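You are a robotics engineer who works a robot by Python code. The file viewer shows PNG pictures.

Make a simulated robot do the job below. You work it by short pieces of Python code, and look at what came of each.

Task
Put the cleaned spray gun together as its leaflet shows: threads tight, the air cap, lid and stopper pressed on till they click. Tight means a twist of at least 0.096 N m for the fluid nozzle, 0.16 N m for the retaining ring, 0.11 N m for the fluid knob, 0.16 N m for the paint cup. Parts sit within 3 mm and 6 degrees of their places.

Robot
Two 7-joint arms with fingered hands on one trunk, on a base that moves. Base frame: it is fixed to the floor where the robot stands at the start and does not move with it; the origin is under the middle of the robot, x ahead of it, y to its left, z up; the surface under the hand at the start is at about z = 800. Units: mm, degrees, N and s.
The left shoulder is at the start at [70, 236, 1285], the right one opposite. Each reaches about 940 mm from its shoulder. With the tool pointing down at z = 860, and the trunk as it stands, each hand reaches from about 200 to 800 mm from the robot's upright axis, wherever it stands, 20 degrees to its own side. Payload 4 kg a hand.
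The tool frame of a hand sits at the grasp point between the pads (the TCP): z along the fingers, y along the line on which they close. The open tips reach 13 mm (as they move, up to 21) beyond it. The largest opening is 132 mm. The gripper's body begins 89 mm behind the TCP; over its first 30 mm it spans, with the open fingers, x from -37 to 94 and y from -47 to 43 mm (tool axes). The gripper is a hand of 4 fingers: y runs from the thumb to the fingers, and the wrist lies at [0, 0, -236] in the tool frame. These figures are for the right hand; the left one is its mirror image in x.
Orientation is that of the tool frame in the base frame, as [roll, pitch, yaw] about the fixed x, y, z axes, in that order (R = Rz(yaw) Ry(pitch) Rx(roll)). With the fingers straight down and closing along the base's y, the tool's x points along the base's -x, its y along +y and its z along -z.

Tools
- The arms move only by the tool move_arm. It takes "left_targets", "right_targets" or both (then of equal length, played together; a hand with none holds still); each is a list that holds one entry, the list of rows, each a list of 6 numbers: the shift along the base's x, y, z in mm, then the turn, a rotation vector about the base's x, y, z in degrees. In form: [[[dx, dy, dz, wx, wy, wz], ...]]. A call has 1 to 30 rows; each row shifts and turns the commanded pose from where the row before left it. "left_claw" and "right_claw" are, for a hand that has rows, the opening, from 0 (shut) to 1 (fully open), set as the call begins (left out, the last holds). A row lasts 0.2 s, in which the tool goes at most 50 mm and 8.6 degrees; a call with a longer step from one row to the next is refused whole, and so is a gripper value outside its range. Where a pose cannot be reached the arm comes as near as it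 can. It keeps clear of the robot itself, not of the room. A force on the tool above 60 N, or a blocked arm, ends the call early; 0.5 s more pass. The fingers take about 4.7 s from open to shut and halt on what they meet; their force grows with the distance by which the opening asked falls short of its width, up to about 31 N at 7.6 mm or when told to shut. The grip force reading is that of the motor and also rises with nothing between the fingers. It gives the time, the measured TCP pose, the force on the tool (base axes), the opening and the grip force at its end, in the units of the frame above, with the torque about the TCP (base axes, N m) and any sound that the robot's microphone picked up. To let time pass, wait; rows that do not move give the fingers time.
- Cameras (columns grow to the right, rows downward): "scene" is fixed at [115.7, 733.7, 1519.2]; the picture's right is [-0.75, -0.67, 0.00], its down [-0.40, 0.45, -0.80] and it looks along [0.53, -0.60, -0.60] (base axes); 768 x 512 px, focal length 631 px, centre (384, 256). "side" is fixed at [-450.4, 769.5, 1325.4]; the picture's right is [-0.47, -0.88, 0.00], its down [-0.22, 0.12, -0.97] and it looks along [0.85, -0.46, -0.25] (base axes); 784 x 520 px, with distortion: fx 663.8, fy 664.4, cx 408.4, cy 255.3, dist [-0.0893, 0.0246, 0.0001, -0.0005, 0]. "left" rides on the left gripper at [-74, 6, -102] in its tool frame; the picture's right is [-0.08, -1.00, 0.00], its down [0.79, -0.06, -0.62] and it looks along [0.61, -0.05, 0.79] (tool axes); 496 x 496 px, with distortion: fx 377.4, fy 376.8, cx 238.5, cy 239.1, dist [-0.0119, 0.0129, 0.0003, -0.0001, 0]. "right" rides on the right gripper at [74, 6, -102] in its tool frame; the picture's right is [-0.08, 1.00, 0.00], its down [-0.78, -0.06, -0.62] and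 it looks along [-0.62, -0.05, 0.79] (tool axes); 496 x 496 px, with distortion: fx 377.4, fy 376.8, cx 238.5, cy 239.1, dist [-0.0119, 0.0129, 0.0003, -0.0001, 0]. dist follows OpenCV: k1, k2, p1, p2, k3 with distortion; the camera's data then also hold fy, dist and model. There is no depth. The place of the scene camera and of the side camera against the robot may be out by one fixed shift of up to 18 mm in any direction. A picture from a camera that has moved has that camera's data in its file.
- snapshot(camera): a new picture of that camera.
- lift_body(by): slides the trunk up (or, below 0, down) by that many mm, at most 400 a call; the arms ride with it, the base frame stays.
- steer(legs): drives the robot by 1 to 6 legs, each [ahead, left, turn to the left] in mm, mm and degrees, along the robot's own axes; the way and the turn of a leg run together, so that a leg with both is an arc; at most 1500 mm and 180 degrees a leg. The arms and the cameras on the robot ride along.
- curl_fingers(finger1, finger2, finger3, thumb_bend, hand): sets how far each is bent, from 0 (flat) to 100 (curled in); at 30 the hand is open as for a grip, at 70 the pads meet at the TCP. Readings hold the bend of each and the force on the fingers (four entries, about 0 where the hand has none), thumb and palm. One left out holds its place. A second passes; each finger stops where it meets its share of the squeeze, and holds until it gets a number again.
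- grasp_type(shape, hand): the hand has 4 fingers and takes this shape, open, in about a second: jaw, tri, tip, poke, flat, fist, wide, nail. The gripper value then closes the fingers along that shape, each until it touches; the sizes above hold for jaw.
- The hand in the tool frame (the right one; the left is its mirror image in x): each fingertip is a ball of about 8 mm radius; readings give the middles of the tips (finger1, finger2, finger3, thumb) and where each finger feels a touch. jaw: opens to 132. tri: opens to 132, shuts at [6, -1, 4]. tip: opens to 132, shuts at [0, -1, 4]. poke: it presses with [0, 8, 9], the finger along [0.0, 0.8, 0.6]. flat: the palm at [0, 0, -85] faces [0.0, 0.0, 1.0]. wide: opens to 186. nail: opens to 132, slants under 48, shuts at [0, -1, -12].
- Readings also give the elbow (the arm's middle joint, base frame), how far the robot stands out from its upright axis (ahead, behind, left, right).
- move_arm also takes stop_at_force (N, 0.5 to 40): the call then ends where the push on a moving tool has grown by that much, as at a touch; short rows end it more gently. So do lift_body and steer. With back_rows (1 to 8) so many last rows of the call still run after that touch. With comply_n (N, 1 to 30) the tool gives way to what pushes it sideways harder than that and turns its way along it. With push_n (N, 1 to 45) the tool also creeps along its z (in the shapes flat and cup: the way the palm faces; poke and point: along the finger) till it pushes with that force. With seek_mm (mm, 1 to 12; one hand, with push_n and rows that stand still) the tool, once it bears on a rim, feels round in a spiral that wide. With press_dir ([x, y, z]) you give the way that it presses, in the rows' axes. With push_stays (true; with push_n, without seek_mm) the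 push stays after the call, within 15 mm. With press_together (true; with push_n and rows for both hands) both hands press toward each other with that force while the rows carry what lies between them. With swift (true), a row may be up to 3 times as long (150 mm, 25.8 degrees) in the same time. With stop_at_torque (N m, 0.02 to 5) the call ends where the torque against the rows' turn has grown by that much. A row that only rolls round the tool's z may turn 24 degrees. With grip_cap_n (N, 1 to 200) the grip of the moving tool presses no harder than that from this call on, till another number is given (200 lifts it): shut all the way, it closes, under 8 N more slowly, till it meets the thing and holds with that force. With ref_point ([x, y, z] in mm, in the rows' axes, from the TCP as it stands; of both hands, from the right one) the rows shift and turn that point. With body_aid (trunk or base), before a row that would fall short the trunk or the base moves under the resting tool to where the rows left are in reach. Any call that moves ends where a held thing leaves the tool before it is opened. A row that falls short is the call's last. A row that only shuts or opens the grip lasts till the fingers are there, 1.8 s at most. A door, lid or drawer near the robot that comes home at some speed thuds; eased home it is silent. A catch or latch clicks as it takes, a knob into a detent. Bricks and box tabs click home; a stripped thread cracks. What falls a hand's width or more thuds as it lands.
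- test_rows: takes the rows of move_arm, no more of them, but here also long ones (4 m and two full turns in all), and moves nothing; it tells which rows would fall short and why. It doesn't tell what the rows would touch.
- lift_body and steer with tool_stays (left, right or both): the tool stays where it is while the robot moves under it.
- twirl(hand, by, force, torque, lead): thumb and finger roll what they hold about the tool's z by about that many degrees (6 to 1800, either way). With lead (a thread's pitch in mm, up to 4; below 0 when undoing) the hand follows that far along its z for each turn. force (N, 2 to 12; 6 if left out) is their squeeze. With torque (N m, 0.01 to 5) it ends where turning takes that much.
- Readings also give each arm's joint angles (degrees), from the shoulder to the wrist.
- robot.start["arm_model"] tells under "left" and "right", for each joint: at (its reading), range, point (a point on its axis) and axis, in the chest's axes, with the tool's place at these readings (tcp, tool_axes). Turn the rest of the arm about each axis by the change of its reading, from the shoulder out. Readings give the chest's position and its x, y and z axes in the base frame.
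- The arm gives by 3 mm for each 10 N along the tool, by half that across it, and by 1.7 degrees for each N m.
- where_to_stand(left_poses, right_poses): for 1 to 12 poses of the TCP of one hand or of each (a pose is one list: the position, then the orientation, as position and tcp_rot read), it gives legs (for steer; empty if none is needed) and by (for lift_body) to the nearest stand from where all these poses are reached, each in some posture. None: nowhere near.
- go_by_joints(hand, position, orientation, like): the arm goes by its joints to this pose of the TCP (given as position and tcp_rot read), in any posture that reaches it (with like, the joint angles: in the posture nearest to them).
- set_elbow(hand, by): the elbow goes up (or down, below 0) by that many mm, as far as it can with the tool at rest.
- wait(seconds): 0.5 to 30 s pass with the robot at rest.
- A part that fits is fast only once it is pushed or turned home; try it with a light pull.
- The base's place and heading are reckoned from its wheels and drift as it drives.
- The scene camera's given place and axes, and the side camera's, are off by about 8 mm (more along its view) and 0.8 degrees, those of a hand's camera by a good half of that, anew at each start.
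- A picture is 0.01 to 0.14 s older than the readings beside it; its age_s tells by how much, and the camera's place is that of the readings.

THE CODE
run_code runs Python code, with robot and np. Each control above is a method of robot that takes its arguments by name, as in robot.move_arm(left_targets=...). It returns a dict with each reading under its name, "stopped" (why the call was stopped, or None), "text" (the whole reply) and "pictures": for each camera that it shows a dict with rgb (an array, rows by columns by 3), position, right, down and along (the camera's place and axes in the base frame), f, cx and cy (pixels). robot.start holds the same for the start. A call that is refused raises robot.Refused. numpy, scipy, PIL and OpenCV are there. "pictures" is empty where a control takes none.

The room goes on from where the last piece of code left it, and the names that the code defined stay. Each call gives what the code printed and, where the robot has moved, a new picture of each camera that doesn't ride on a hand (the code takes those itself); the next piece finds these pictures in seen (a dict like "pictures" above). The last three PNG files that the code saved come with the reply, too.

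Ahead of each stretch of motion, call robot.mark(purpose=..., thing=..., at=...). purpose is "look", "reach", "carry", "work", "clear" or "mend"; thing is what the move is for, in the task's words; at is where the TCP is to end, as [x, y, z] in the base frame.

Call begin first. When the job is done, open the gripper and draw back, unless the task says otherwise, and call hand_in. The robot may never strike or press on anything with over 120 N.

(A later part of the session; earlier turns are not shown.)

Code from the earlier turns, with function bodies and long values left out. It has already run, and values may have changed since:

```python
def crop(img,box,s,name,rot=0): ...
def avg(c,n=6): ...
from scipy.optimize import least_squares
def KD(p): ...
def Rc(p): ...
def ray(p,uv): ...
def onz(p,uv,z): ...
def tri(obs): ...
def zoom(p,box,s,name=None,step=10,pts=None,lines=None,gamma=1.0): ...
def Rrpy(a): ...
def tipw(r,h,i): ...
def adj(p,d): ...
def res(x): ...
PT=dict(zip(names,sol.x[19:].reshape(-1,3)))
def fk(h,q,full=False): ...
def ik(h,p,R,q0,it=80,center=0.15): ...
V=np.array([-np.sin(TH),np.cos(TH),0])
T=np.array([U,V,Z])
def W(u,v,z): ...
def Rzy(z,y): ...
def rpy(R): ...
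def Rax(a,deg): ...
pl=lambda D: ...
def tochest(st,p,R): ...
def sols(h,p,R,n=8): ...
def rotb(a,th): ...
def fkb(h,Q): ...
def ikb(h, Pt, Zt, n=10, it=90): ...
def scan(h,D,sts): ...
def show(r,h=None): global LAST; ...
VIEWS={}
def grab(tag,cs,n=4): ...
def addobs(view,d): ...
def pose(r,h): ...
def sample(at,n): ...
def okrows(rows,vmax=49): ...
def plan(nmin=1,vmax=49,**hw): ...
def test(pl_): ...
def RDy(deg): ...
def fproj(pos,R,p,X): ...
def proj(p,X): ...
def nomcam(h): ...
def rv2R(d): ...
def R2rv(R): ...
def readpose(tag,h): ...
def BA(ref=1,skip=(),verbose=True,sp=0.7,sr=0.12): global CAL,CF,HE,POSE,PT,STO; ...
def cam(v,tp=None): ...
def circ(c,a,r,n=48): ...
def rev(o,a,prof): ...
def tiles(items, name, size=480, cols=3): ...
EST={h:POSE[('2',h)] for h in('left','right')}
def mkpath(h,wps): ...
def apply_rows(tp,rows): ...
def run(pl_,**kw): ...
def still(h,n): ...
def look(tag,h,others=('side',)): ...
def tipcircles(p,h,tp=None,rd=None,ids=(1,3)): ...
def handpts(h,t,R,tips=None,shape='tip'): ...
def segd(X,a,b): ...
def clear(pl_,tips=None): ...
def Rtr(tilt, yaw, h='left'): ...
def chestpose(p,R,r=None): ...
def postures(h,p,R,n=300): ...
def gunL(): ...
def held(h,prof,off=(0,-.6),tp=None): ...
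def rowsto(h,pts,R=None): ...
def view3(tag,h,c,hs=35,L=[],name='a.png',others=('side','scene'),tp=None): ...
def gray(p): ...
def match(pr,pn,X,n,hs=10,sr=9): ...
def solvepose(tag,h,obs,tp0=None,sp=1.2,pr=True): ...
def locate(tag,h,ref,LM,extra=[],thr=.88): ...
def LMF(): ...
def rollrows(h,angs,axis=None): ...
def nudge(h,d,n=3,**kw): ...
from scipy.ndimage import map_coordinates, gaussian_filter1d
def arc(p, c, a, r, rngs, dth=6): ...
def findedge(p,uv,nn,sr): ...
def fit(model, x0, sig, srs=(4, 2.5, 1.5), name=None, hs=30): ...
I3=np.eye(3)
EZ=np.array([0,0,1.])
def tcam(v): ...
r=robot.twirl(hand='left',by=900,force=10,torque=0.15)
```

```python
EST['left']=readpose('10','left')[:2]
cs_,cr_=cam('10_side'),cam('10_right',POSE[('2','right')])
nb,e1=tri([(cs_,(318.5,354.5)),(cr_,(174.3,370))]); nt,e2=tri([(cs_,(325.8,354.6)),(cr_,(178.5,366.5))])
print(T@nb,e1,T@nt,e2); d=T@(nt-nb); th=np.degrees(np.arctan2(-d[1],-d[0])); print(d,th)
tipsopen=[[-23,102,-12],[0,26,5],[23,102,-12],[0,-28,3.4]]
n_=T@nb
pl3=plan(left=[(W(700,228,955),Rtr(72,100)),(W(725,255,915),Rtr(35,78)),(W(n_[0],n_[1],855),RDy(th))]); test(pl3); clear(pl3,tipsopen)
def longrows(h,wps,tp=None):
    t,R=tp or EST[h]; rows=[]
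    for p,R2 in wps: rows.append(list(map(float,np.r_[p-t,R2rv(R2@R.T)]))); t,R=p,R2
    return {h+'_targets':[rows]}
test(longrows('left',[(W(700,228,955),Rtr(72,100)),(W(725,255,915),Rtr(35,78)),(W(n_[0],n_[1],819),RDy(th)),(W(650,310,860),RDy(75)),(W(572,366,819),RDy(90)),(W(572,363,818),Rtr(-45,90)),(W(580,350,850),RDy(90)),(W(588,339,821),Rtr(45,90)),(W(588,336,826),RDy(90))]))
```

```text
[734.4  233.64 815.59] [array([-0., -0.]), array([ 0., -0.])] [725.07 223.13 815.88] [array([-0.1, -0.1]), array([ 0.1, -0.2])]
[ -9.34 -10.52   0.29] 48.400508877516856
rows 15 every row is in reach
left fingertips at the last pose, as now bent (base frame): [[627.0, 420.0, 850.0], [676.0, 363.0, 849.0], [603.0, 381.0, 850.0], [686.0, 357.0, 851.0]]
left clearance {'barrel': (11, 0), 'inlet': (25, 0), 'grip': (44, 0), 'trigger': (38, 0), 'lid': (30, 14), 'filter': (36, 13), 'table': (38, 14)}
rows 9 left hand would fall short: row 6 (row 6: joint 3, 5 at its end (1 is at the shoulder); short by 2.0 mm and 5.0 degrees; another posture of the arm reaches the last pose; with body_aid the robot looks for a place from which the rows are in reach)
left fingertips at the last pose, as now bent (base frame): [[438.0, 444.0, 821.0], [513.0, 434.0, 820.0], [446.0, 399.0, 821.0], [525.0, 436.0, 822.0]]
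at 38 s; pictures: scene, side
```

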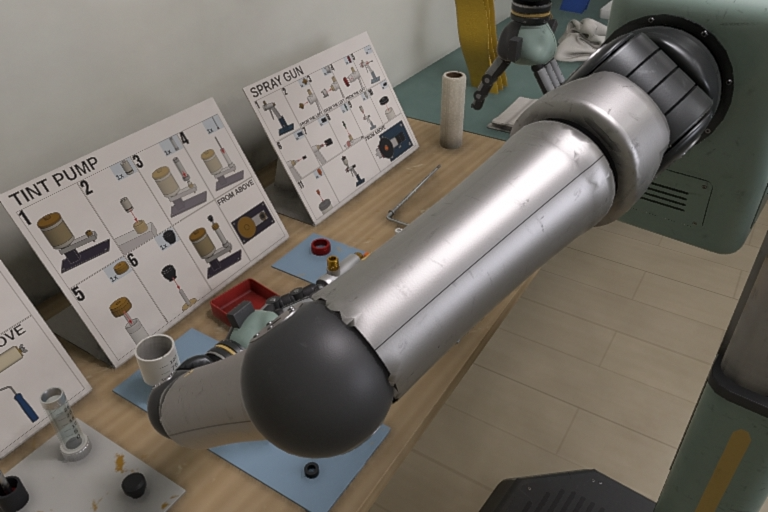

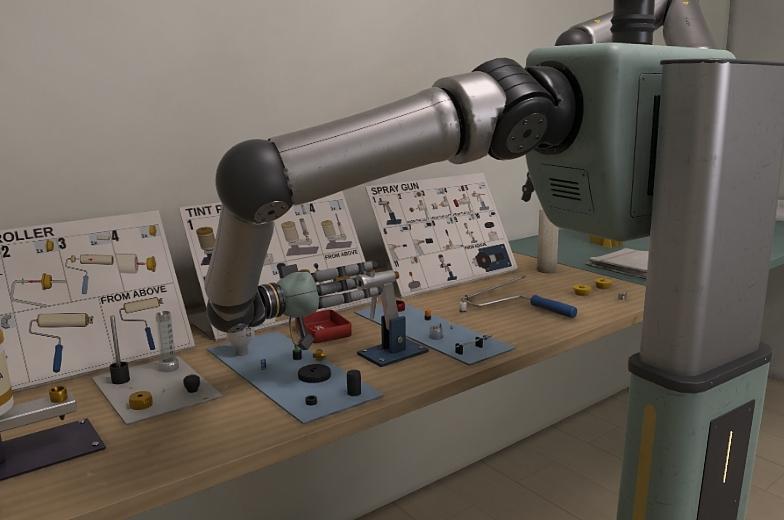

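```python
def lean(th,phi): return RDy(th)@Rax([0,1,0],-phi)   # hand leans toward the tool's +x by phi
for th2 in [48,25]:
    test(longrows('left',[(W(700,228,955),Rtr(72,100)),(W(725,255,915),Rtr(35,78)),(W(n_[0],n_[1],819),RDy(th)),(W(650,310,860),RDy(th2)),(W(565,364,819),RDy(th2)),(W(563,362,818),lean(th2,45)),(W(580,350,850),RDy(70)),(W(588,339,821),Rtr(45,90)),(W(588,336,826),RDy(90))]))
robot.mark(purpose='mend',thing='fluid nozzle',at=list(W(n_[0],n_[1],820)))
RG=RDy(th)@Rax([1,0,0],-5); print(T@RG)
pl3=plan(left=[(W(700,228,955),Rtr(72,100)),(W(725,255,915),Rtr(35,78)),(W(n_[0]+2,n_[1]-2,850),RG)]); clear(pl3,tipsopen)
r=run(pl3,left_claw=0.27)
look('11','left',('side','scene','right'))
zoom(VIEWS['11_left'],(0,0,496,496),3,'b.png',step=20)
view3('11','left',nb,hs=30)
```

```text
rows 9 left hand would fall short: row 6 (row 6: the arm can't take that pose from this posture; short by 1.0 mm and 9.0 degrees; another posture of the arm reaches the last pose; with body_aid the robot looks for a place from which the rows are in reach)
left fingertips at the last pose, as now bent (base frame): [[438.0, 444.0, 821.0], [513.0, 434.0, 820.0], [446.0, 399.0, 821.0], [525.0, 436.0, 822.0]]
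rows 9 left hand would fall short: row 6, 7 (row 6: joint 7 at its end (1 is at the shoulder); short by 0.0 mm and 12.0 degrees; another posture of the arm reaches the last pose; with body_aid the robot looks for a place from which the rows are in reach)
left fingertips at the last pose, as now bent (base frame): [[438.0, 444.0, 821.0], [513.0, 434.0, 820.0], [446.0, 399.0, 821.0], [525.0, 436.0, 822.0]]
[[-0.66 -0.74 -0.07]
 [-0.75  0.66  0.06]
 [ 0.    0.09 -1.  ]]
left clearance {'barrel': (11, 0), 'inlet': (25, 0), 'grip': (44, 0), 'trigger': (38, 0), 'lid': (29, 14), 'filter': (33, 12), 'table': (32, 14)}
t=41.0 left uvz=[737.02 230.22 851.4 ] rpy=[175.1, -0.1, -121.6] F(uvz)=[0.17 0.38 0.6 ] M(uvz)=[0.002, 0.01, -0.06] w=36.5 gf=0.2 q=[86.1, 56.6, -107.0, 102.4, -75.4, -5.6, -81.0]
   stopped: None {"left joints allow a turn about the tool's z of": [90.0, -250.0]}
   reading-prediction [ 0.62 -1.42  1.4 ] [-0.14 -0.01 -0.2 ]
   look 11 read [736.88 231.35 850.17] est [736.62 231.15 850.49]
at 41 s; pictures: scene, side, b.png, a.png
```

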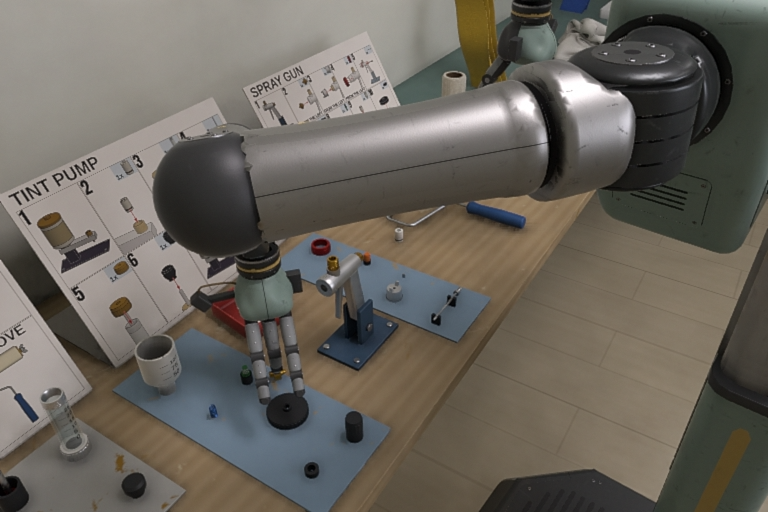

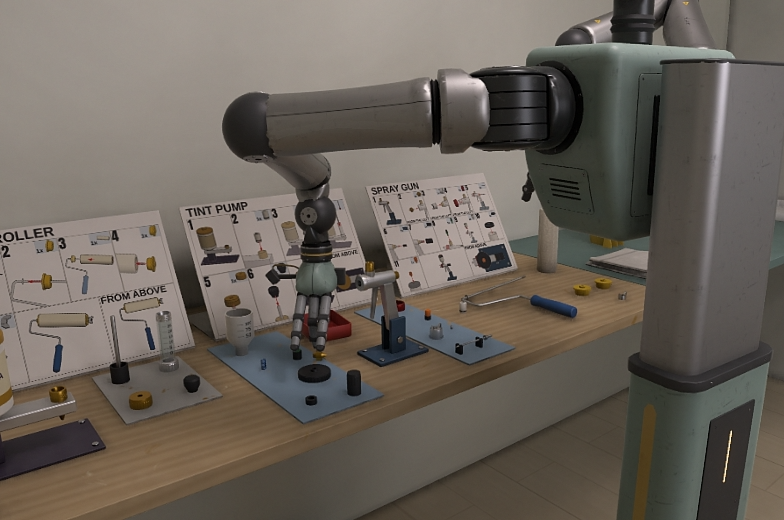

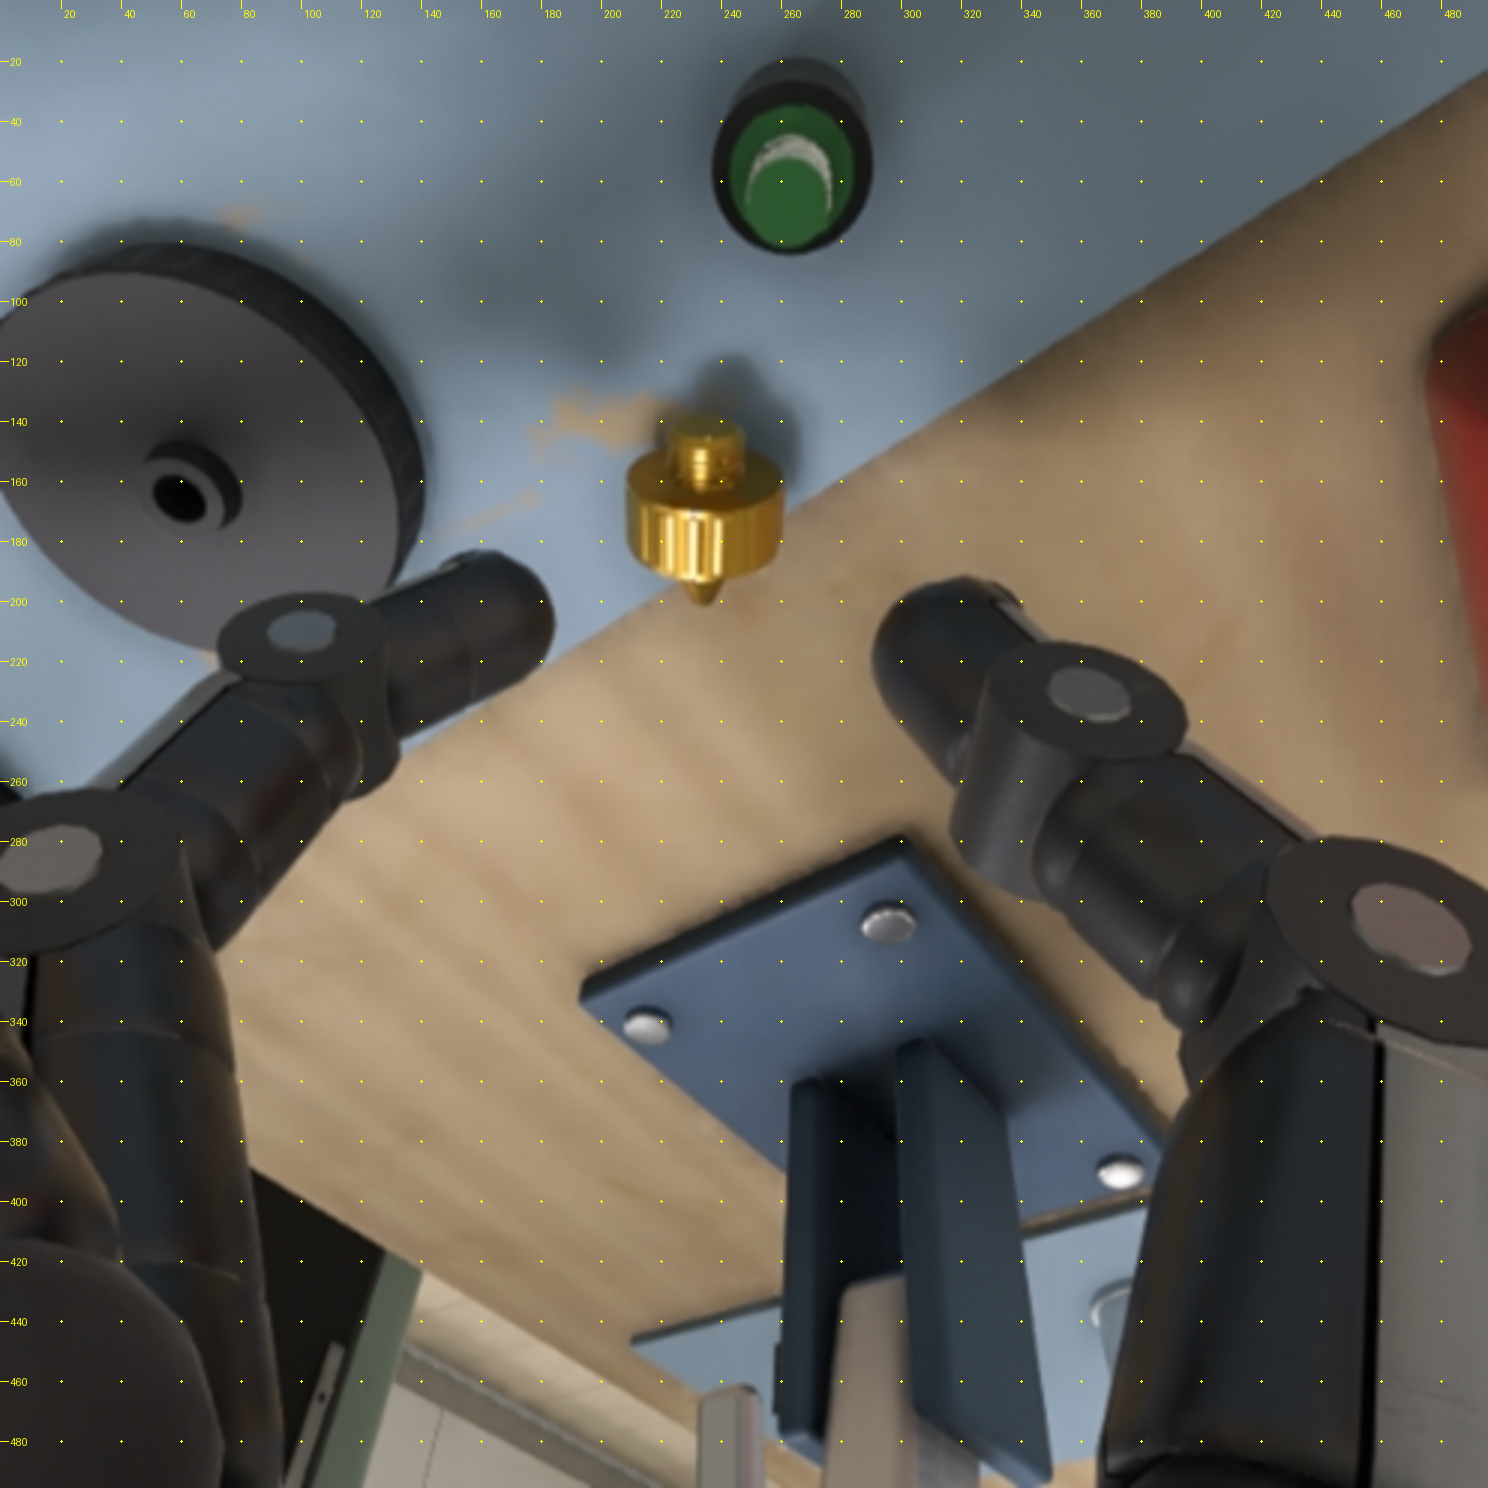

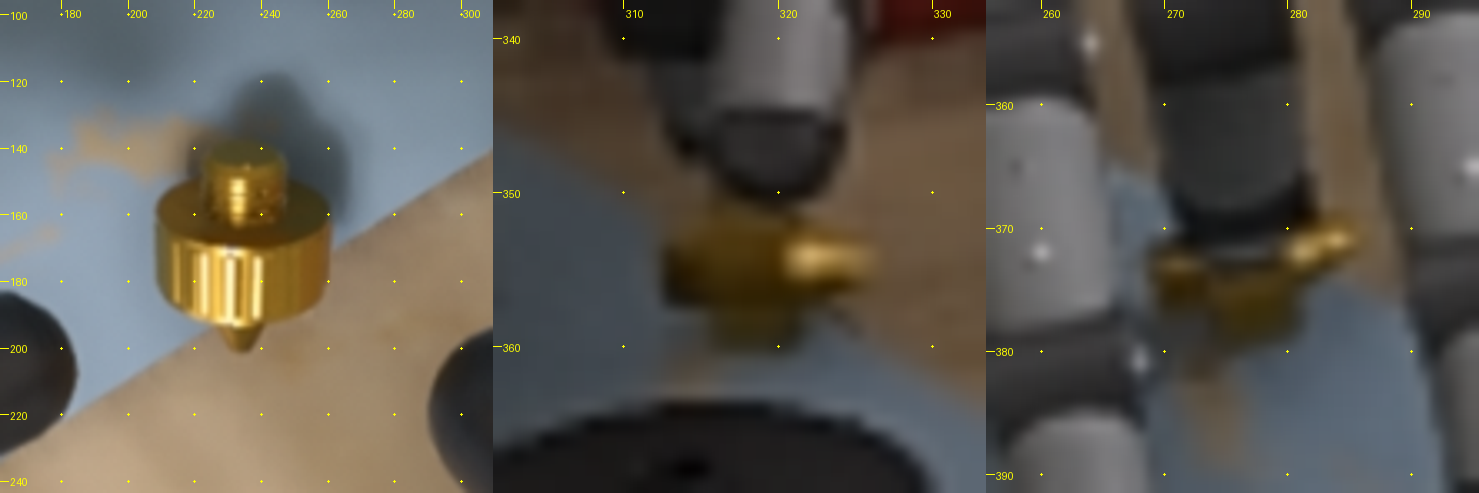

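```python
addobs('11_left',{'lid':(59.2,165.5),'filter':(262.2,66.8),'s_fl':(295.8,308.2),'s_nl':(215.2,342.2),'s_fr':(373.2,391.2),'rm_nl':(209.5,448.2)})
BA(); EST['left']=POSE[('11','left')]
p=cam('11_left')
def lying(p):
    def m(x):
        d=W(-np.cos(np.radians(x[3])),-np.sin(np.radians(x[3])),0); c=W(*x[:3])
        return [(p,c-5*d,d,x[4],[(-130,130)]),(p,c+5*d,d,x[4],[(-85,-25),(25,85)]),(p,c-(5+x[5])*d,d,x[6],[(100,260)]),(p,c+15*d,d,1.6,[(-90,90)])]
    return m
x=fit(lying(p),[734.4,233.6,814.4,52,10.6,8,5],np.array([3,3,.2,10,.3,2,1]),name='a.png',hs=22); NL=x
print('edge',T@onz(cam('11_left'),(100,406.5),802),T@onz(cam('2_left'),(60,112),802))
RG=RDy(x[3])@Rax([1,0,0],-5)
for (uu,vv,th2) in [(565,364,48),(600,420,48),(620,420,60),(600,450,70),(640,420,48),(640,420,30),(600,480,90)]:
    print(uu,vv,th2,robot.test_rows(**longrows('left',[(W(x[0],x[1],819),RG),(W(680,330,860),RDy(th2)),(W(uu,vv,819),RDy(th2)),(W(uu-2,vv-2,818),lean(th2,45)),(W(590,370,850),RDy(70)),(W(588,339,821),Rtr(45,90)),(W(588,336,826),RDy(90))]))['text'].split('\n')[0])
```

```text
tip 2_left left 1 [0.3  1.42]
  tip 2_left left 3 [ 0.24 -1.26]
  tip 3_left left 1 [1.22 0.31]
cost 43.04432101209247 191 mat z 803.5150260693916 0.6080014793213603
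[[-8.49 -2.35 -7.55  0.01 -0.92  0.87]
 [ 5.32 -3.6  -6.09  0.26 -0.2   0.05]
 [ 1.71 -0.77 -1.01  0.22  0.05 -0.04]
 [-3.14  0.21  1.   -0.39 -0.48  0.15]]
sd [0.4  0.29 0.52 0.09 0.08 0.09 1.06 1.24 1.16 0.14 0.13 0.13]
{0: array([-1.76,  0.34,  0.25]), 1: array([0., 0., 0.])}
('0', 'left') [-0.03 -0.13 -0.14] [-0. -0.  0.] tcp [ 445.75  275.96 1220.57]
('0', 'right') [0.01 0.14 0.14] [ 0.06  0.02 -0.  ] tcp [ 550.34  -98.12 1230.82]
('1', 'left') [-0.04  0.05 -0.2 ] [ 0.06 -0.04 -0.05] tcp [ 666.96  240.31 1220.32]
('1', 'right') [-0.03 -0.17  0.02] [-0.04  0.   -0.  ] tcp [ 803.31 -123.71 1230.62]
('11', 'left') [ 0.18 -0.24  0.5 ] [-0.06  0.02 -0.04] tcp [737.05 231.11 850.66]
('2', 'left') [-0.11 -0.15 -0.04] [0.01 0.02 0.06] tcp [587.33 337.03 893.31]
('2', 'right') [0.07 0.07 0.  ] [ 0.06  0.01 -0.01] tcp [ 587.36 -261.21 1081.17]
('3', 'left') [-0.73  0.05 -0.31] [ 0. -0.  0.] tcp [587.78 335.55 822.79]
('6', 'left') [0.64 0.44 0.09] [-0.01  0.03 -0.04] tcp [678.6  209.14 960.28]
{'rm_fr': [930.0, -107.7, 803.5], 'rm_fl': [929.1, 22.5, 803.5], 'rm_nr': [539.5, -108.5, 803.5], 'rm_nl': [539.1, 21.1, 803.5], 's_nr': [650.4, 48.7, 810.6], 's_nl': [649.9, 145.1, 810.6], 's_fl': [708.2, 145.3, 810.9], 'cap': [684.4, -20.8, 824.5], 'stopper': [779.8, -78.4, 825.8], 'needle_r': [589.1, -86.9, 820.4], 'ring': [878.5, -66.5, 820.0], 'bolt': [658.2, 94.5, 836.0], 'front': [679.0, 172.9, 960.5], 'inlet': [678.9, 148.9, 996.6], 'lm_fr': [929.6, 222.8, 803.5], 'lm_fl': [928.3, 382.2, 803.5], 'lm_nr': [538.8, 221.9, 803.5], 'lid': [677.1, 277.8, 819.0], 'knob': [574.2, 259.8, 842.9], 'nozzle': [588.4, 336.6, 832.9], 'spring': [763.0, 336.5, 823.9], 'filter': [768.8, 262.1, 834.0], 'cup': [858.0, 338.2, 890.4], 'gm': [708.3, 442.3, 803.5], 'lm_nl': [537.5, 381.6, 803.6], 's_fr':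 [708.3, 49.1, 811.0]}
fit [732.66 232.34 811.68  51.25  10.72  10.49   4.81] sd [0.23 0.22 0.56 0.21 0.06 0.19 0.23] rms 0.35 [42, 22, 19, 31]
edge [502.83 120.28 802.  ] [509.5  287.71 802.  ]
565 364 48 left hand would fall short: row 4 (row 4: the arm can't take that pose from this posture; short by 1.0 mm and 9.0 degrees; another posture of the arm reaches the last pose; with body_aid the robot looks for a place from which the rows are in reach)
600 420 48 every row is in reach
620 420 60 every row is in reach
600 450 70 every row is in reach
640 420 48 every row is in reach
640 420 30 every row is in reach
600 480 90 every row is in reach
at 41 s; pictures: scene, side, a.png
```

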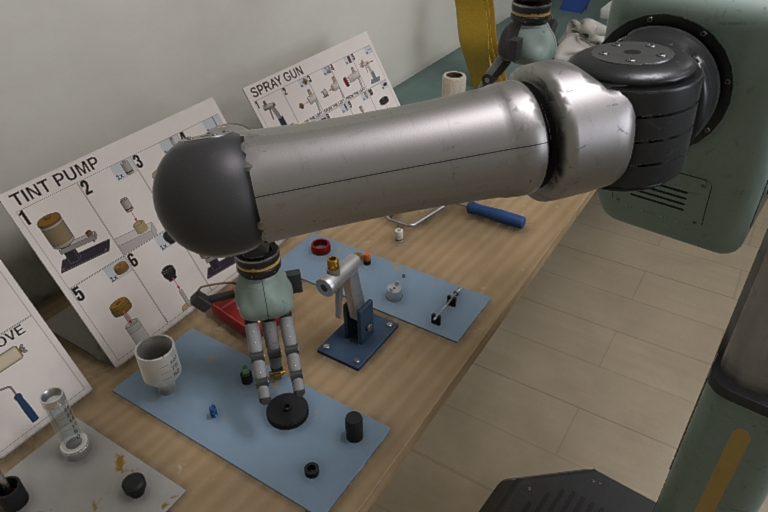

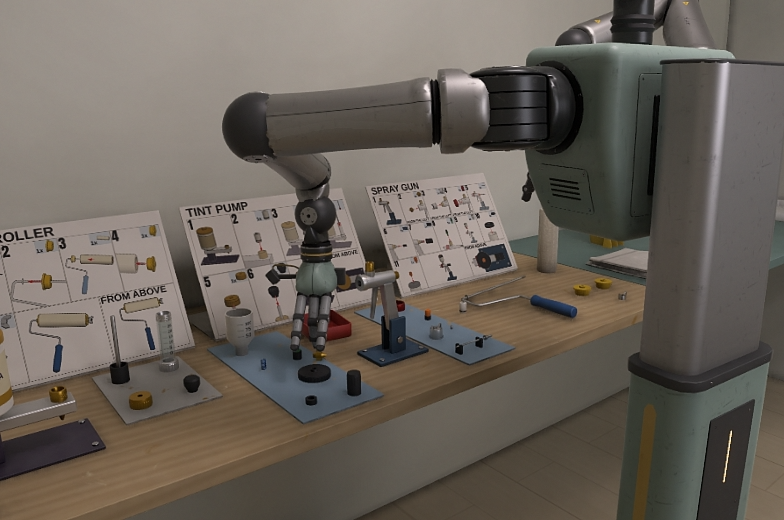

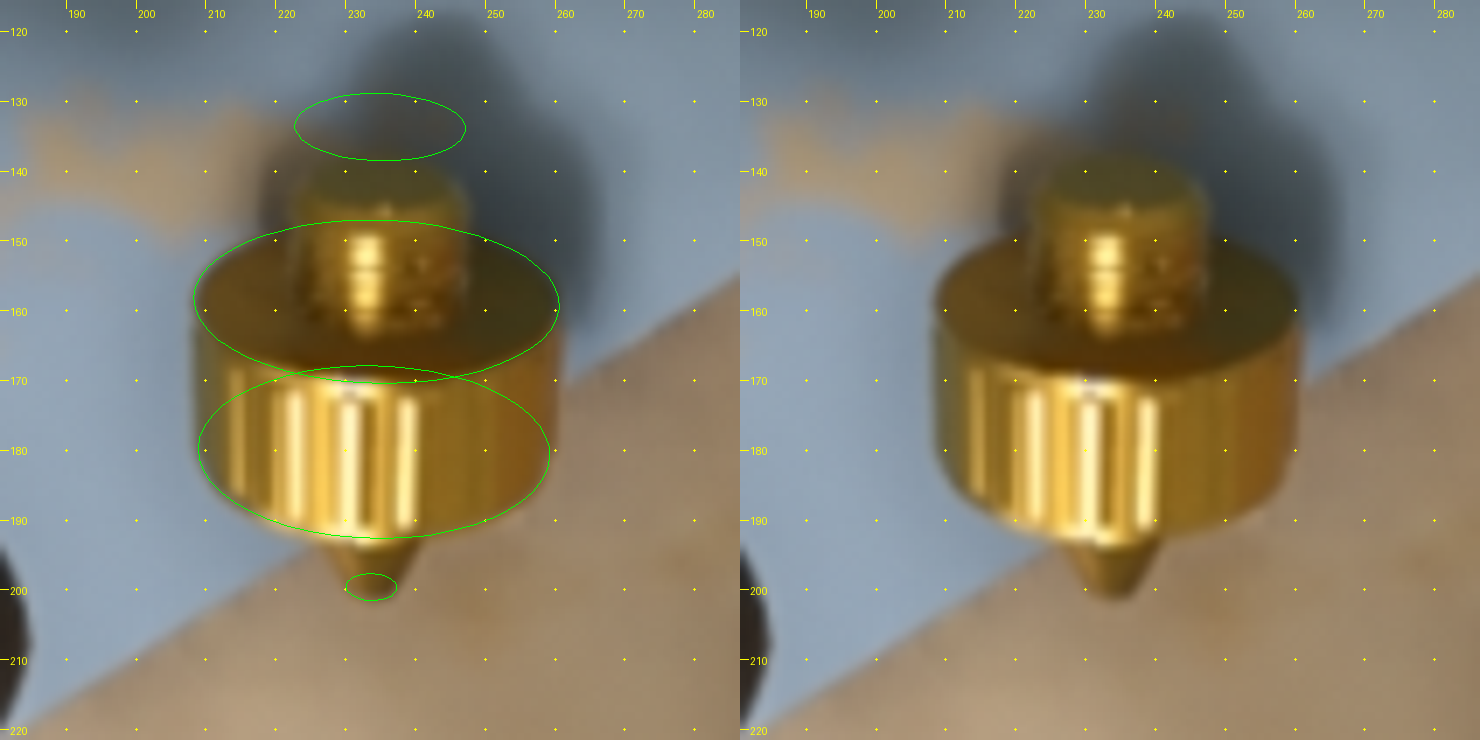

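```python
_fit_src=None
def fit(model,x0,sig,srs=(4,2.5,1.5),name=None,hs=30):
    x0=np.array(x0,float); x=x0.copy(); sig=np.array(sig,float)
    for sr in srs:
        E=[]
        for m in model(x):
            uv,nn=arc(*m); E.append(findedge(m[0],uv,nn,sr))
        def res(x):
            r=[(x-x0)/sig]
            for m,(e,ok) in zip(model(x),E):
                uv,nn=arc(*m); q=(((uv-e)*nn).sum(1)/.5)[ok]; r.append(.5*np.sign(q)*np.sqrt(np.log1p(q*q)))
            return np.concatenate(r)
        s=least_squares(res,x); x=s.x
    print('fit',x,'sd',np.sqrt(np.diag(np.linalg.pinv(s.jac.T@s.jac))),'rms',round(np.sqrt(np.mean(s.fun[len(x):]**2)),2),[int(ok.sum()) for e,ok in E])
    if name:
        M=model(x); cs=[]
        for m in M:
            if not any(m[0] is c for c in cs): cs.append(m[0])
        c=np.mean([m[1] for m in M],0); L=[circ(*m[1:4]) for m in M]
        tiles([(p,c,hs,l) for l in(L,[]) for p in cs],name,size=1480//max(2,len(cs)),cols=max(2,len(cs)))
    return x
nc=W(733.6,233.4,814.5); tgt=nc-RG@np.array([0,-.3,4.3])
r=run(plan(nmin=5,left=[(tgt,RG)]),stop_at_force=4)
look('12','left',('side',))
p=tcam('12_left'); print('nozzle expected at',proj(p,[0,-.3,4.3]))
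L=rev(np.array([0,-.3,4.3]),np.array([1.,0,0]),[(-12,4.3),(-5,10.6),(5,10.6),(15,1.6)])
tiles([(p,np.array([0,0,4.]),35,L),(cam('12_side'),nc,50,[])],'a.png',size=740)
```

```text
t=42.7 left uvz=[733.29 233.23 819.4 ] rpy=[175.1, 0.1, -118.8] F(uvz)=[ 0.57 -0.2   0.5 ] M(uvz)=[0.006, -0.021, 0.01] w=36.5 gf=0.1 q=[84.9, 55.3, -111.4, 100.4, -70.1, -6.6, -79.1]
   stopped: None {"left joints allow a turn about the tool's z of": [100.0, -250.0]}
   reading-prediction [-0.37 -0.12  0.59] [ 0.02 -0.14 -0.25]
   look 12 read [732.54 233.44 818.48] est [733.62 233.34 818.87]
nozzle expected at [[237.22 212.14]]
at 43 s; pictures: scene, side, a.png
```

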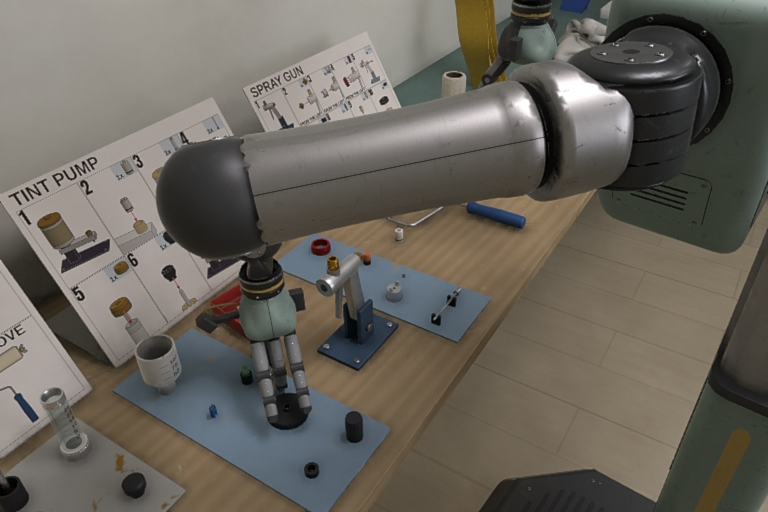

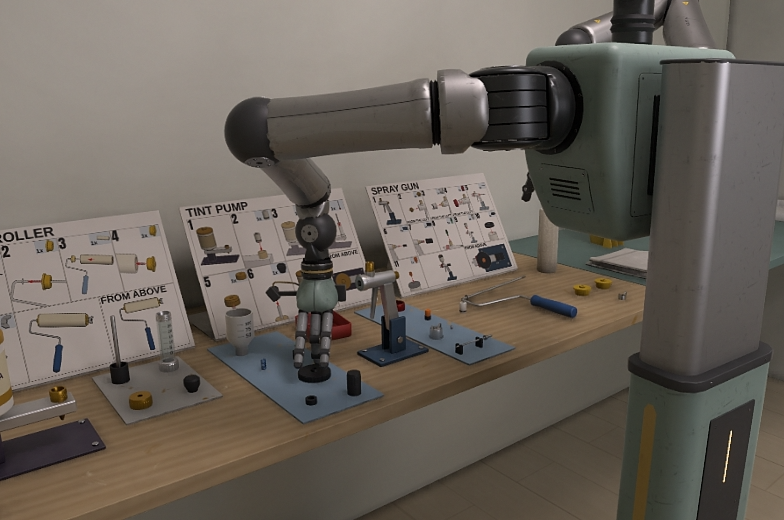

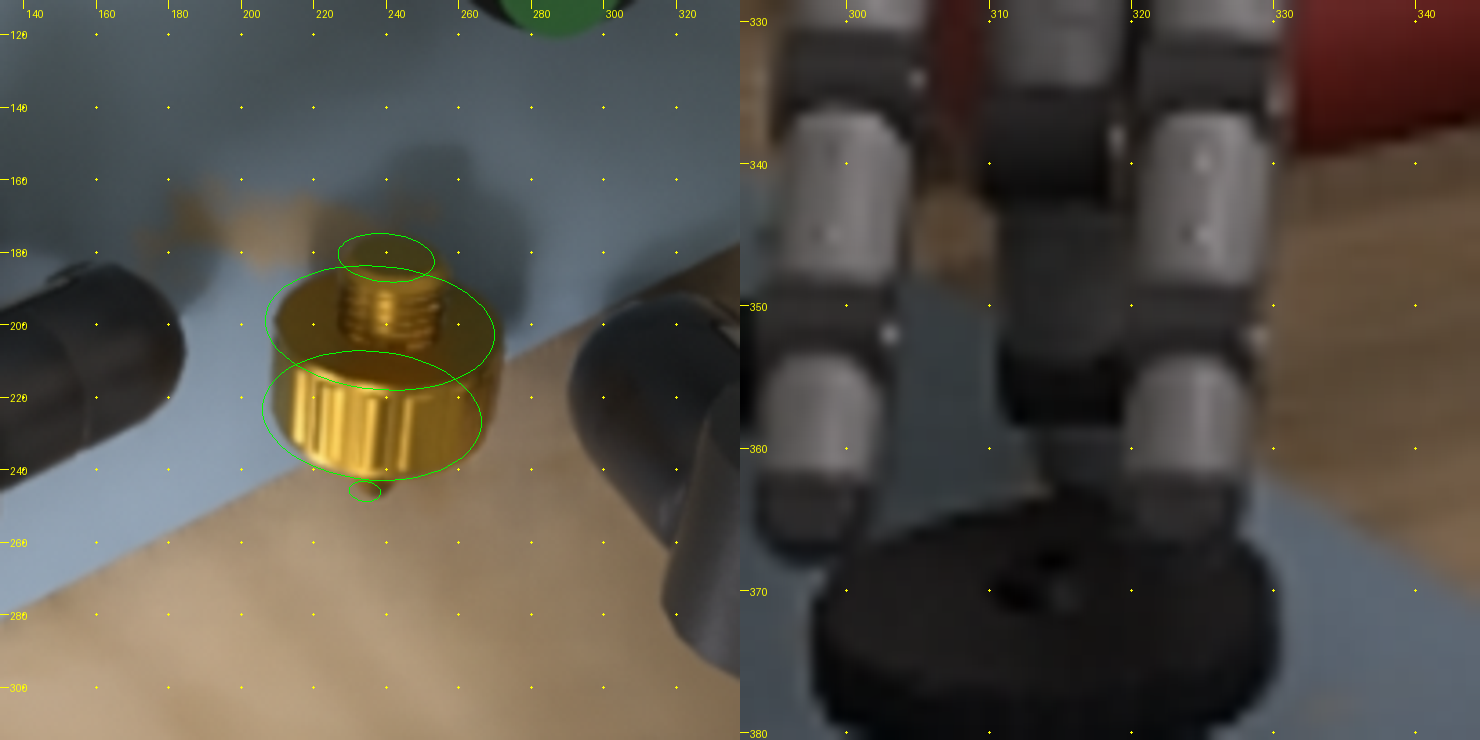

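```python
r=run(still('left',5),left_claw=0.12,grip_cap_n=14); print(r['left_fingertips'],r['left_bend'],r['left_finger forces'])
look('13','left',('side',))
tiles([(tcam('13_left'),np.array([0,0,4.]),35,L),(cam('13_side'),nc,50,[])],'a.png',size=740)
for (uu,vv,th2) in [(575,430,60),(575,440,70),(580,450,80),(570,415,55)]:
    print(uu,vv,th2,robot.test_rows(**longrows('left',[(W(680,330,860),RDy(th2)),(W(uu,vv,817),RDy(th2)),(W(uu-2,vv-2,816),lean(th2,46)),(W(590,370,850),RDy(70)),(W(588,339,821),Rtr(45,90)),(W(588,336,826),RDy(90))]))['text'].split('\n')[0])
```

```text
t=45.2 left uvz=[734.57 230.77 819.2 ] rpy=[175.3, 0.0, -118.9] F(uvz)=[ 2.48 -3.7  -0.2 ] M(uvz)=[-0.047, 0.019, -0.05] w=20.8 gf=13.7 q=[84.9, 55.3, -111.4, 100.5, -69.9, -6.6, -79.2]
   stopped: None {'left_mean force': [1.56, -2.37, -0.05], 'left_touch': [None, [0.2, 6.3, 2.9], [23.1, 77.9, 11.1], [-1.9, -17.1, 6.7]], 'right_mean force': [0.06, 0.02, -0.04], "left joints allow a turn about the tool's z of": [100.0, -250.0]}
   reading-prediction [ 0.95 -2.58  0.33] [-0.2  -0.16 -0.22]
[[-23.2, 83.1, 2.1], [0.3, 11.5, 3.7], [23.3, 78.0, 3.0], [0.1, -20.5, 3.0]] [21.0, 68.0, 25.0, 63.0] [0.1, 9.0, 0.2, 0.0, 12.9, 0.0]
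   look 13 read [734.61 230.84 818.66] est [733.72 233.08 818.9 ]
575 430 60 every row is in reach
575 440 70 every row is in reach
580 450 80 every row is in reach
570 415 55 left hand would fall short: row 3 (row 3: the arm can't take that pose from this posture; short by 1.0 mm and 6.0 degrees; another posture of the arm reaches the last pose; with body_aid the robot looks for a place from which the rows are in reach)
at 45 s; pictures: scene, side, a.png
```

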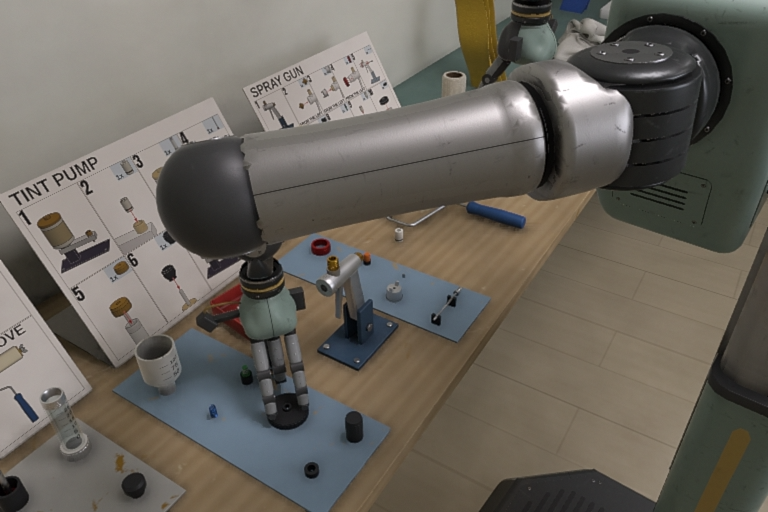

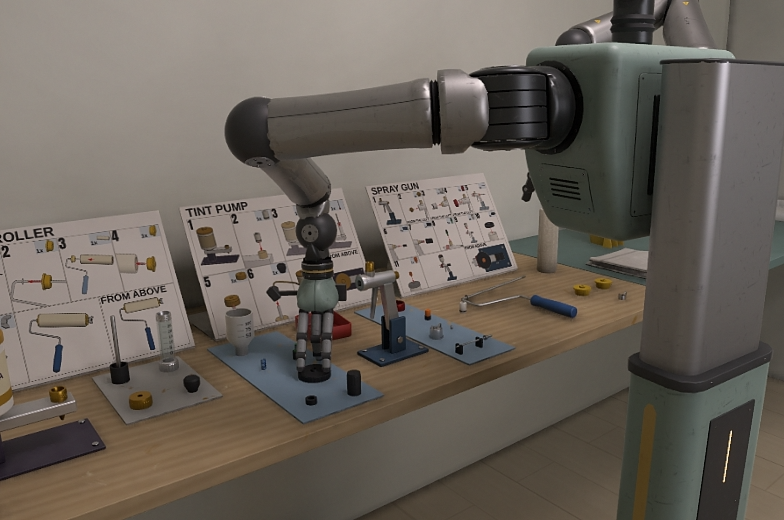

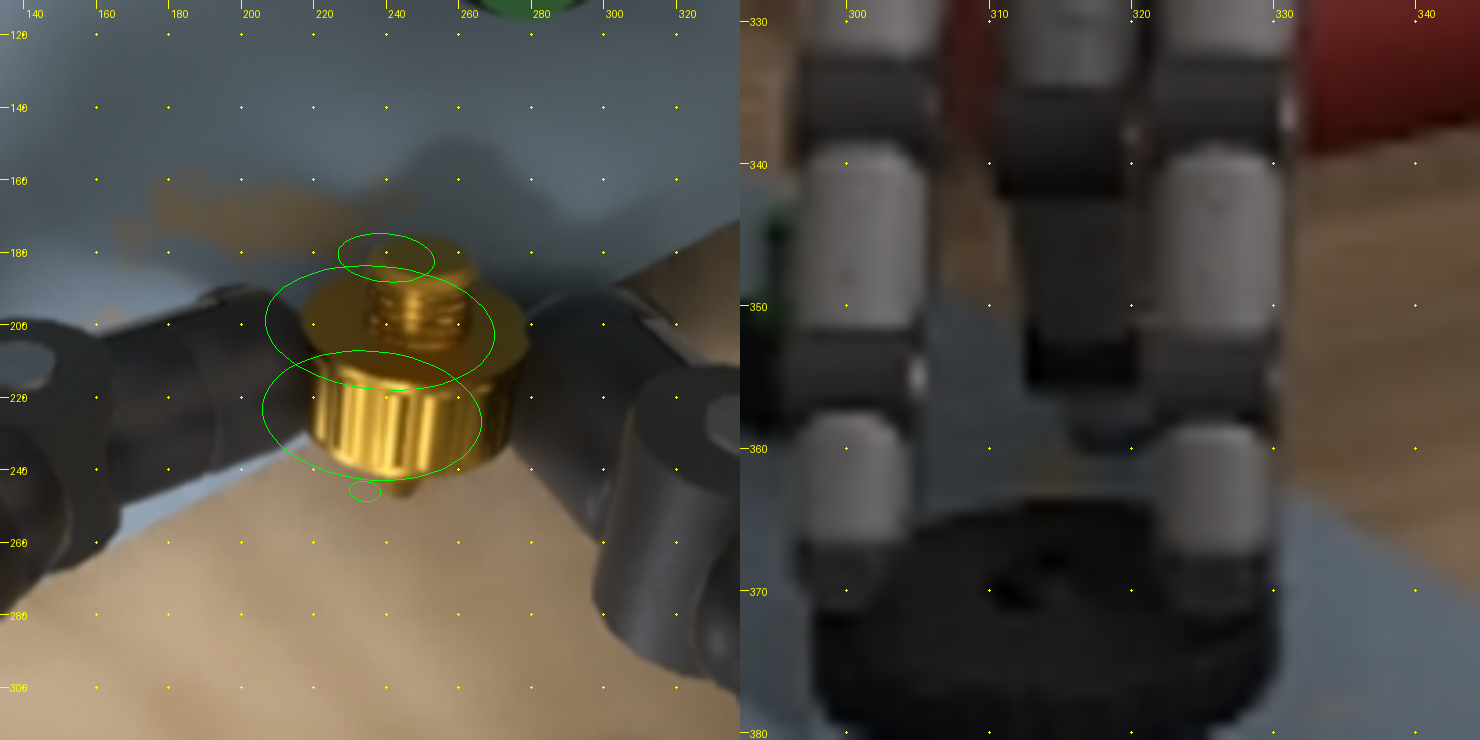

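```python
robot.mark(purpose='mend',thing='fluid nozzle',at=list(W(575,445,817)))
r=run({'left_targets':[[[0,0,2,0,0,0],[0,0,3,0,0,0],[0,0,5,0,0,0]]]}); print(r['left_fingertips'],r['left_bend'],r['left_finger forces'])
if r['left_gripper_width']>14 and r['left_finger forces'][1]>4:
    pl_=plan(nmin=10,left=[(W(715,255,858),RDy(55)),(W(610,405,850),RDy(70)),(W(575,445,825),RDy(75))]); clear(pl_)
    r=run(pl_); print(r['left_fingertips'],r['left_bend'],r['left_finger forces'])
look('14','left',('side',))
def inhand_lying(p,ang=0):
    def m(x):
        d=Rax([0,0,1],x[4])@Rax([0,1,0],x[3])@np.array([1.,0,0]); c=np.array(x[:3])
        return [(p,c-5*d,d,10.6,[(-60,60),(110,250)]),(p,c+5*d,d,10.6,[(-65,65)]),(p,c-12*d,d,4.3,[(100,260)]),(p,c+15*d,d,1.6,[(-90,90)])]
    return m
x=fit(inhand_lying(tcam('14_left')),[0,-.3,4.3,0,0],[2,3,1,5,5],srs=(6,3,1.5),name='a.png')
```

```text
t=46.3 left uvz=[732.33 233.   827.8 ] rpy=[175.0, 0.1, -118.6] F(uvz)=[-0.5  -0.52 -0.6 ] M(uvz)=[0.02, -0.004, 0.0] w=19.0 gf=6.6 q=[85.8, 56.0, -111.0, 101.4, -71.2, -6.3, -78.7]
   stopped: None {'left_touch': [None, [0.1, 8.5, 4.6], None, [0.5, -12.5, 3.9]], "left joints allow a turn about the tool's z of": [100.0, -250.0]}
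   reading-prediction [-1.38 -0.09 -1.1 ] [0.17 0.09 0.19]
[[-23.3, 76.7, 4.1], [0.0, 15.1, 3.3], [22.7, 78.2, 3.3], [-0.3, -19.3, 3.1]] [27.0, 66.0, 26.0, 64.0] [0.0, 4.8, 0.0, 0.0, 4.9, 0.0]
left clearance {'barrel': (29, 0), 'inlet': (44, 0), 'knob': (42, 2), 'lid': (8, 0), 'filter': (27, 0), 'table': (9, 9)}
t=48.7 left uvz=[572.78 443.99 824.5 ] rpy=[179.8, 0.1, -94.7] F(uvz)=[-0.33 -0.14  0.2 ] M(uvz)=[0.045, 0.022, 0.02] w=20.5 gf=6.3 q=[84.1, 100.2, -113.6, 111.0, -62.0, -9.2, -91.4]
   stopped: None {'left_touch': [None, [0.0, 7.5, 3.4], None, [0.4, -11.8, 4.2]], "left joints allow a turn about the tool's z of": [80.0, -260.0]}
   reading-prediction [-2.22 -1.01 -0.5 ] [0.15 0.17 0.1 ]
[[-23.3, 76.7, 4.1], [0.0, 13.7, 2.6], [23.3, 77.2, 4.2], [-0.2, -20.2, 2.8]] [27.0, 67.0, 27.0, 63.0] [0.0, 5.2, 0.0, 0.0, 5.0, 0.1]
   look 14 read [573.56 444.09 824.3 ] est [574.22 444.65 824.83]
fit [ 0.49 -2.56  5.89 -0.08 -0.19] sd [0.25 0.08 0.37 0.47 0.4 ] rms 0.31 [38, 19, 27, 31]
at 49 s; pictures: scene, side, a.png
```

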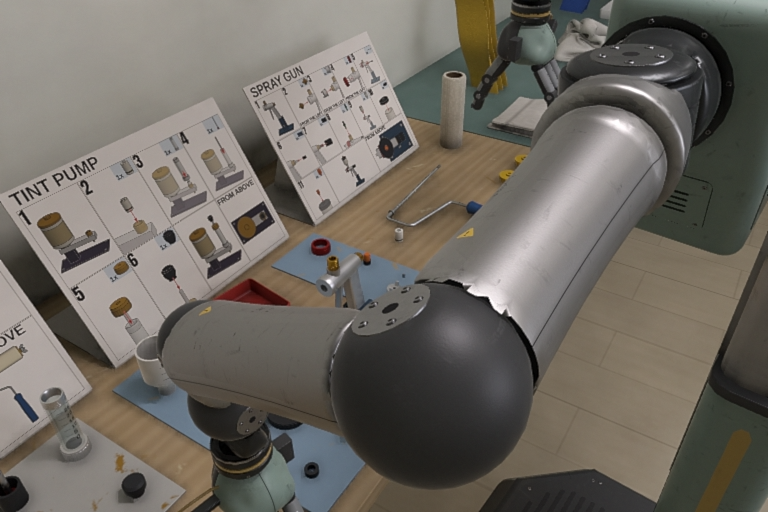

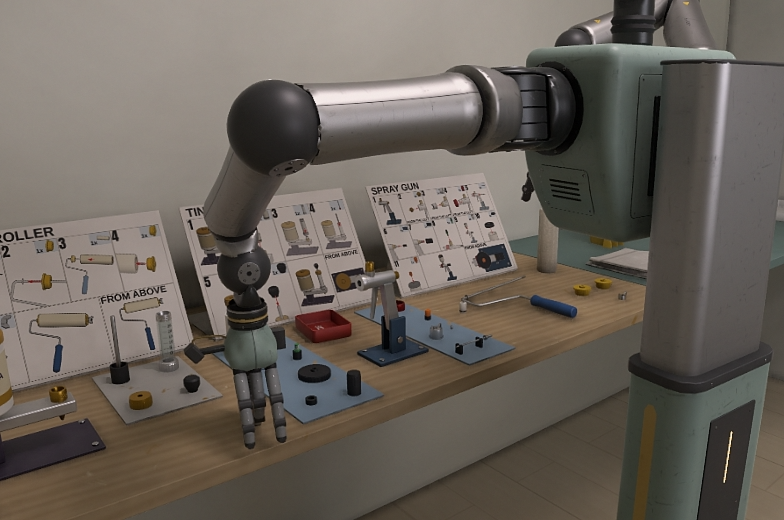

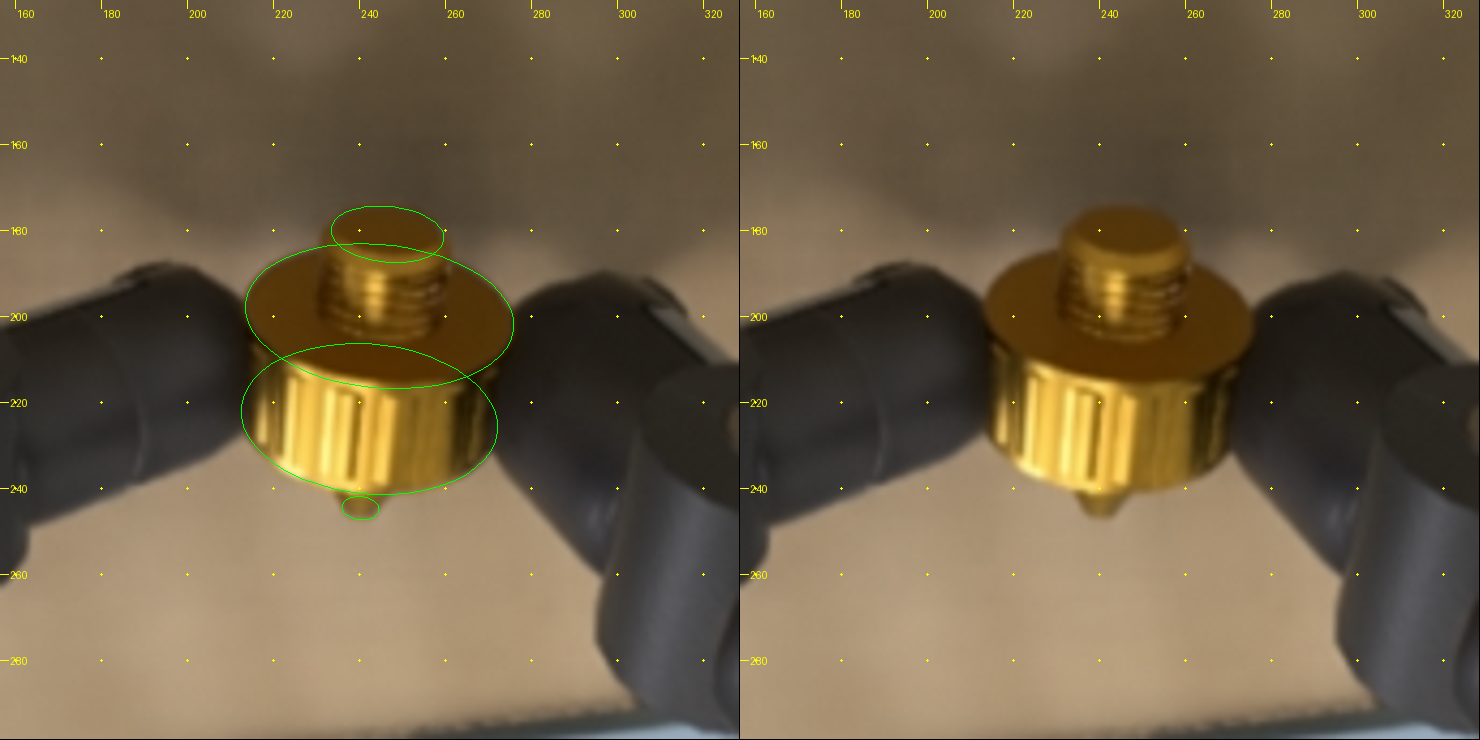

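```python
r=run({'left_targets':[[[0,0,-d,0,0,0] for d in [2.5,1.5,1,1,.8,.8,.8,.8]]]},stop_at_force=2)
look('15','left',('side',)); EST['left']=readpose('15','left')[:2]
print(r['left_fingertips'],r['left_finger forces'])
r=run({'left_targets':[[[0,0,0,0,0,0],[0,0,.5,0,0,0],[0]*6]]},left_claw=0.25); print(r['left_fingertips'],r['left_bend'])
look('16','left',('side',))
x=fit(inhand_lying(tcam('16_left')),[0,-2.5,5,0,0],[2,3,1,5,5],srs=(6,3,1.5),name='a.png')
```

```text
t=50.5 left uvz=[573.75 445.44 815.7 ] rpy=[179.8, 0.1, -94.7] F(uvz)=[-0.86  0.87  0.3 ] M(uvz)=[0.072, -0.054, 0.02] w=20.5 gf=6.5 q=[83.2, 99.3, -114.6, 110.0, -59.9, -9.3, -91.8]
   stopped: None {'left_touch': [None, [0.0, 8.1, 3.6], None, [-0.2, -12.0, 4.2]], "left joints allow a turn about the tool's z of": [80.0, -260.0]}
   reading-prediction [-0.47  0.79  0.07] [0.07 0.08 0.05]
   look 15 read [573.77 446.17 815.38] est [574.17 444.72 815.63]
[[-23.3, 76.7, 4.1], [0.0, 13.7, 2.6], [23.3, 77.2, 4.2], [-0.2, -20.2, 2.8]] [0.1, 5.1, 0.0, 0.1, 5.1, 0.0]
t=52.1 left uvz=[573.73 445.34 815.9 ] rpy=[179.8, 0.1, -94.7] F(uvz)=[0.09 0.49 0.  ] M(uvz)=[-0.02, 0.004, 0.0] w=33.2 gf=0.0 q=[83.2, 99.3, -114.6, 110.0, -60.0, -9.3, -91.8]
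   stopped: None {"left joints allow a turn about the tool's z of": [80.0, -260.0]}
   reading-prediction [-0.04 -0.83  0.02] [0.09 0.02 0.02]
[[-23.0, 101.8, -12.6], [0.1, 23.9, 5.0], [22.3, 101.0, -11.0], [1.2, -26.0, 3.6]] [2.0, 61.0, 2.0, 60.0]
   look 16 read [573.81 446.06 815.64] est [573.76 446.09 815.88]
fit [ 0.48 -3.12  6.24 -0.75  0.01] sd [0.27 0.09 0.4  0.44 0.39] rms 0.31 [37, 20, 27, 31]
at 52 s; pictures: scene, side, a.png
```

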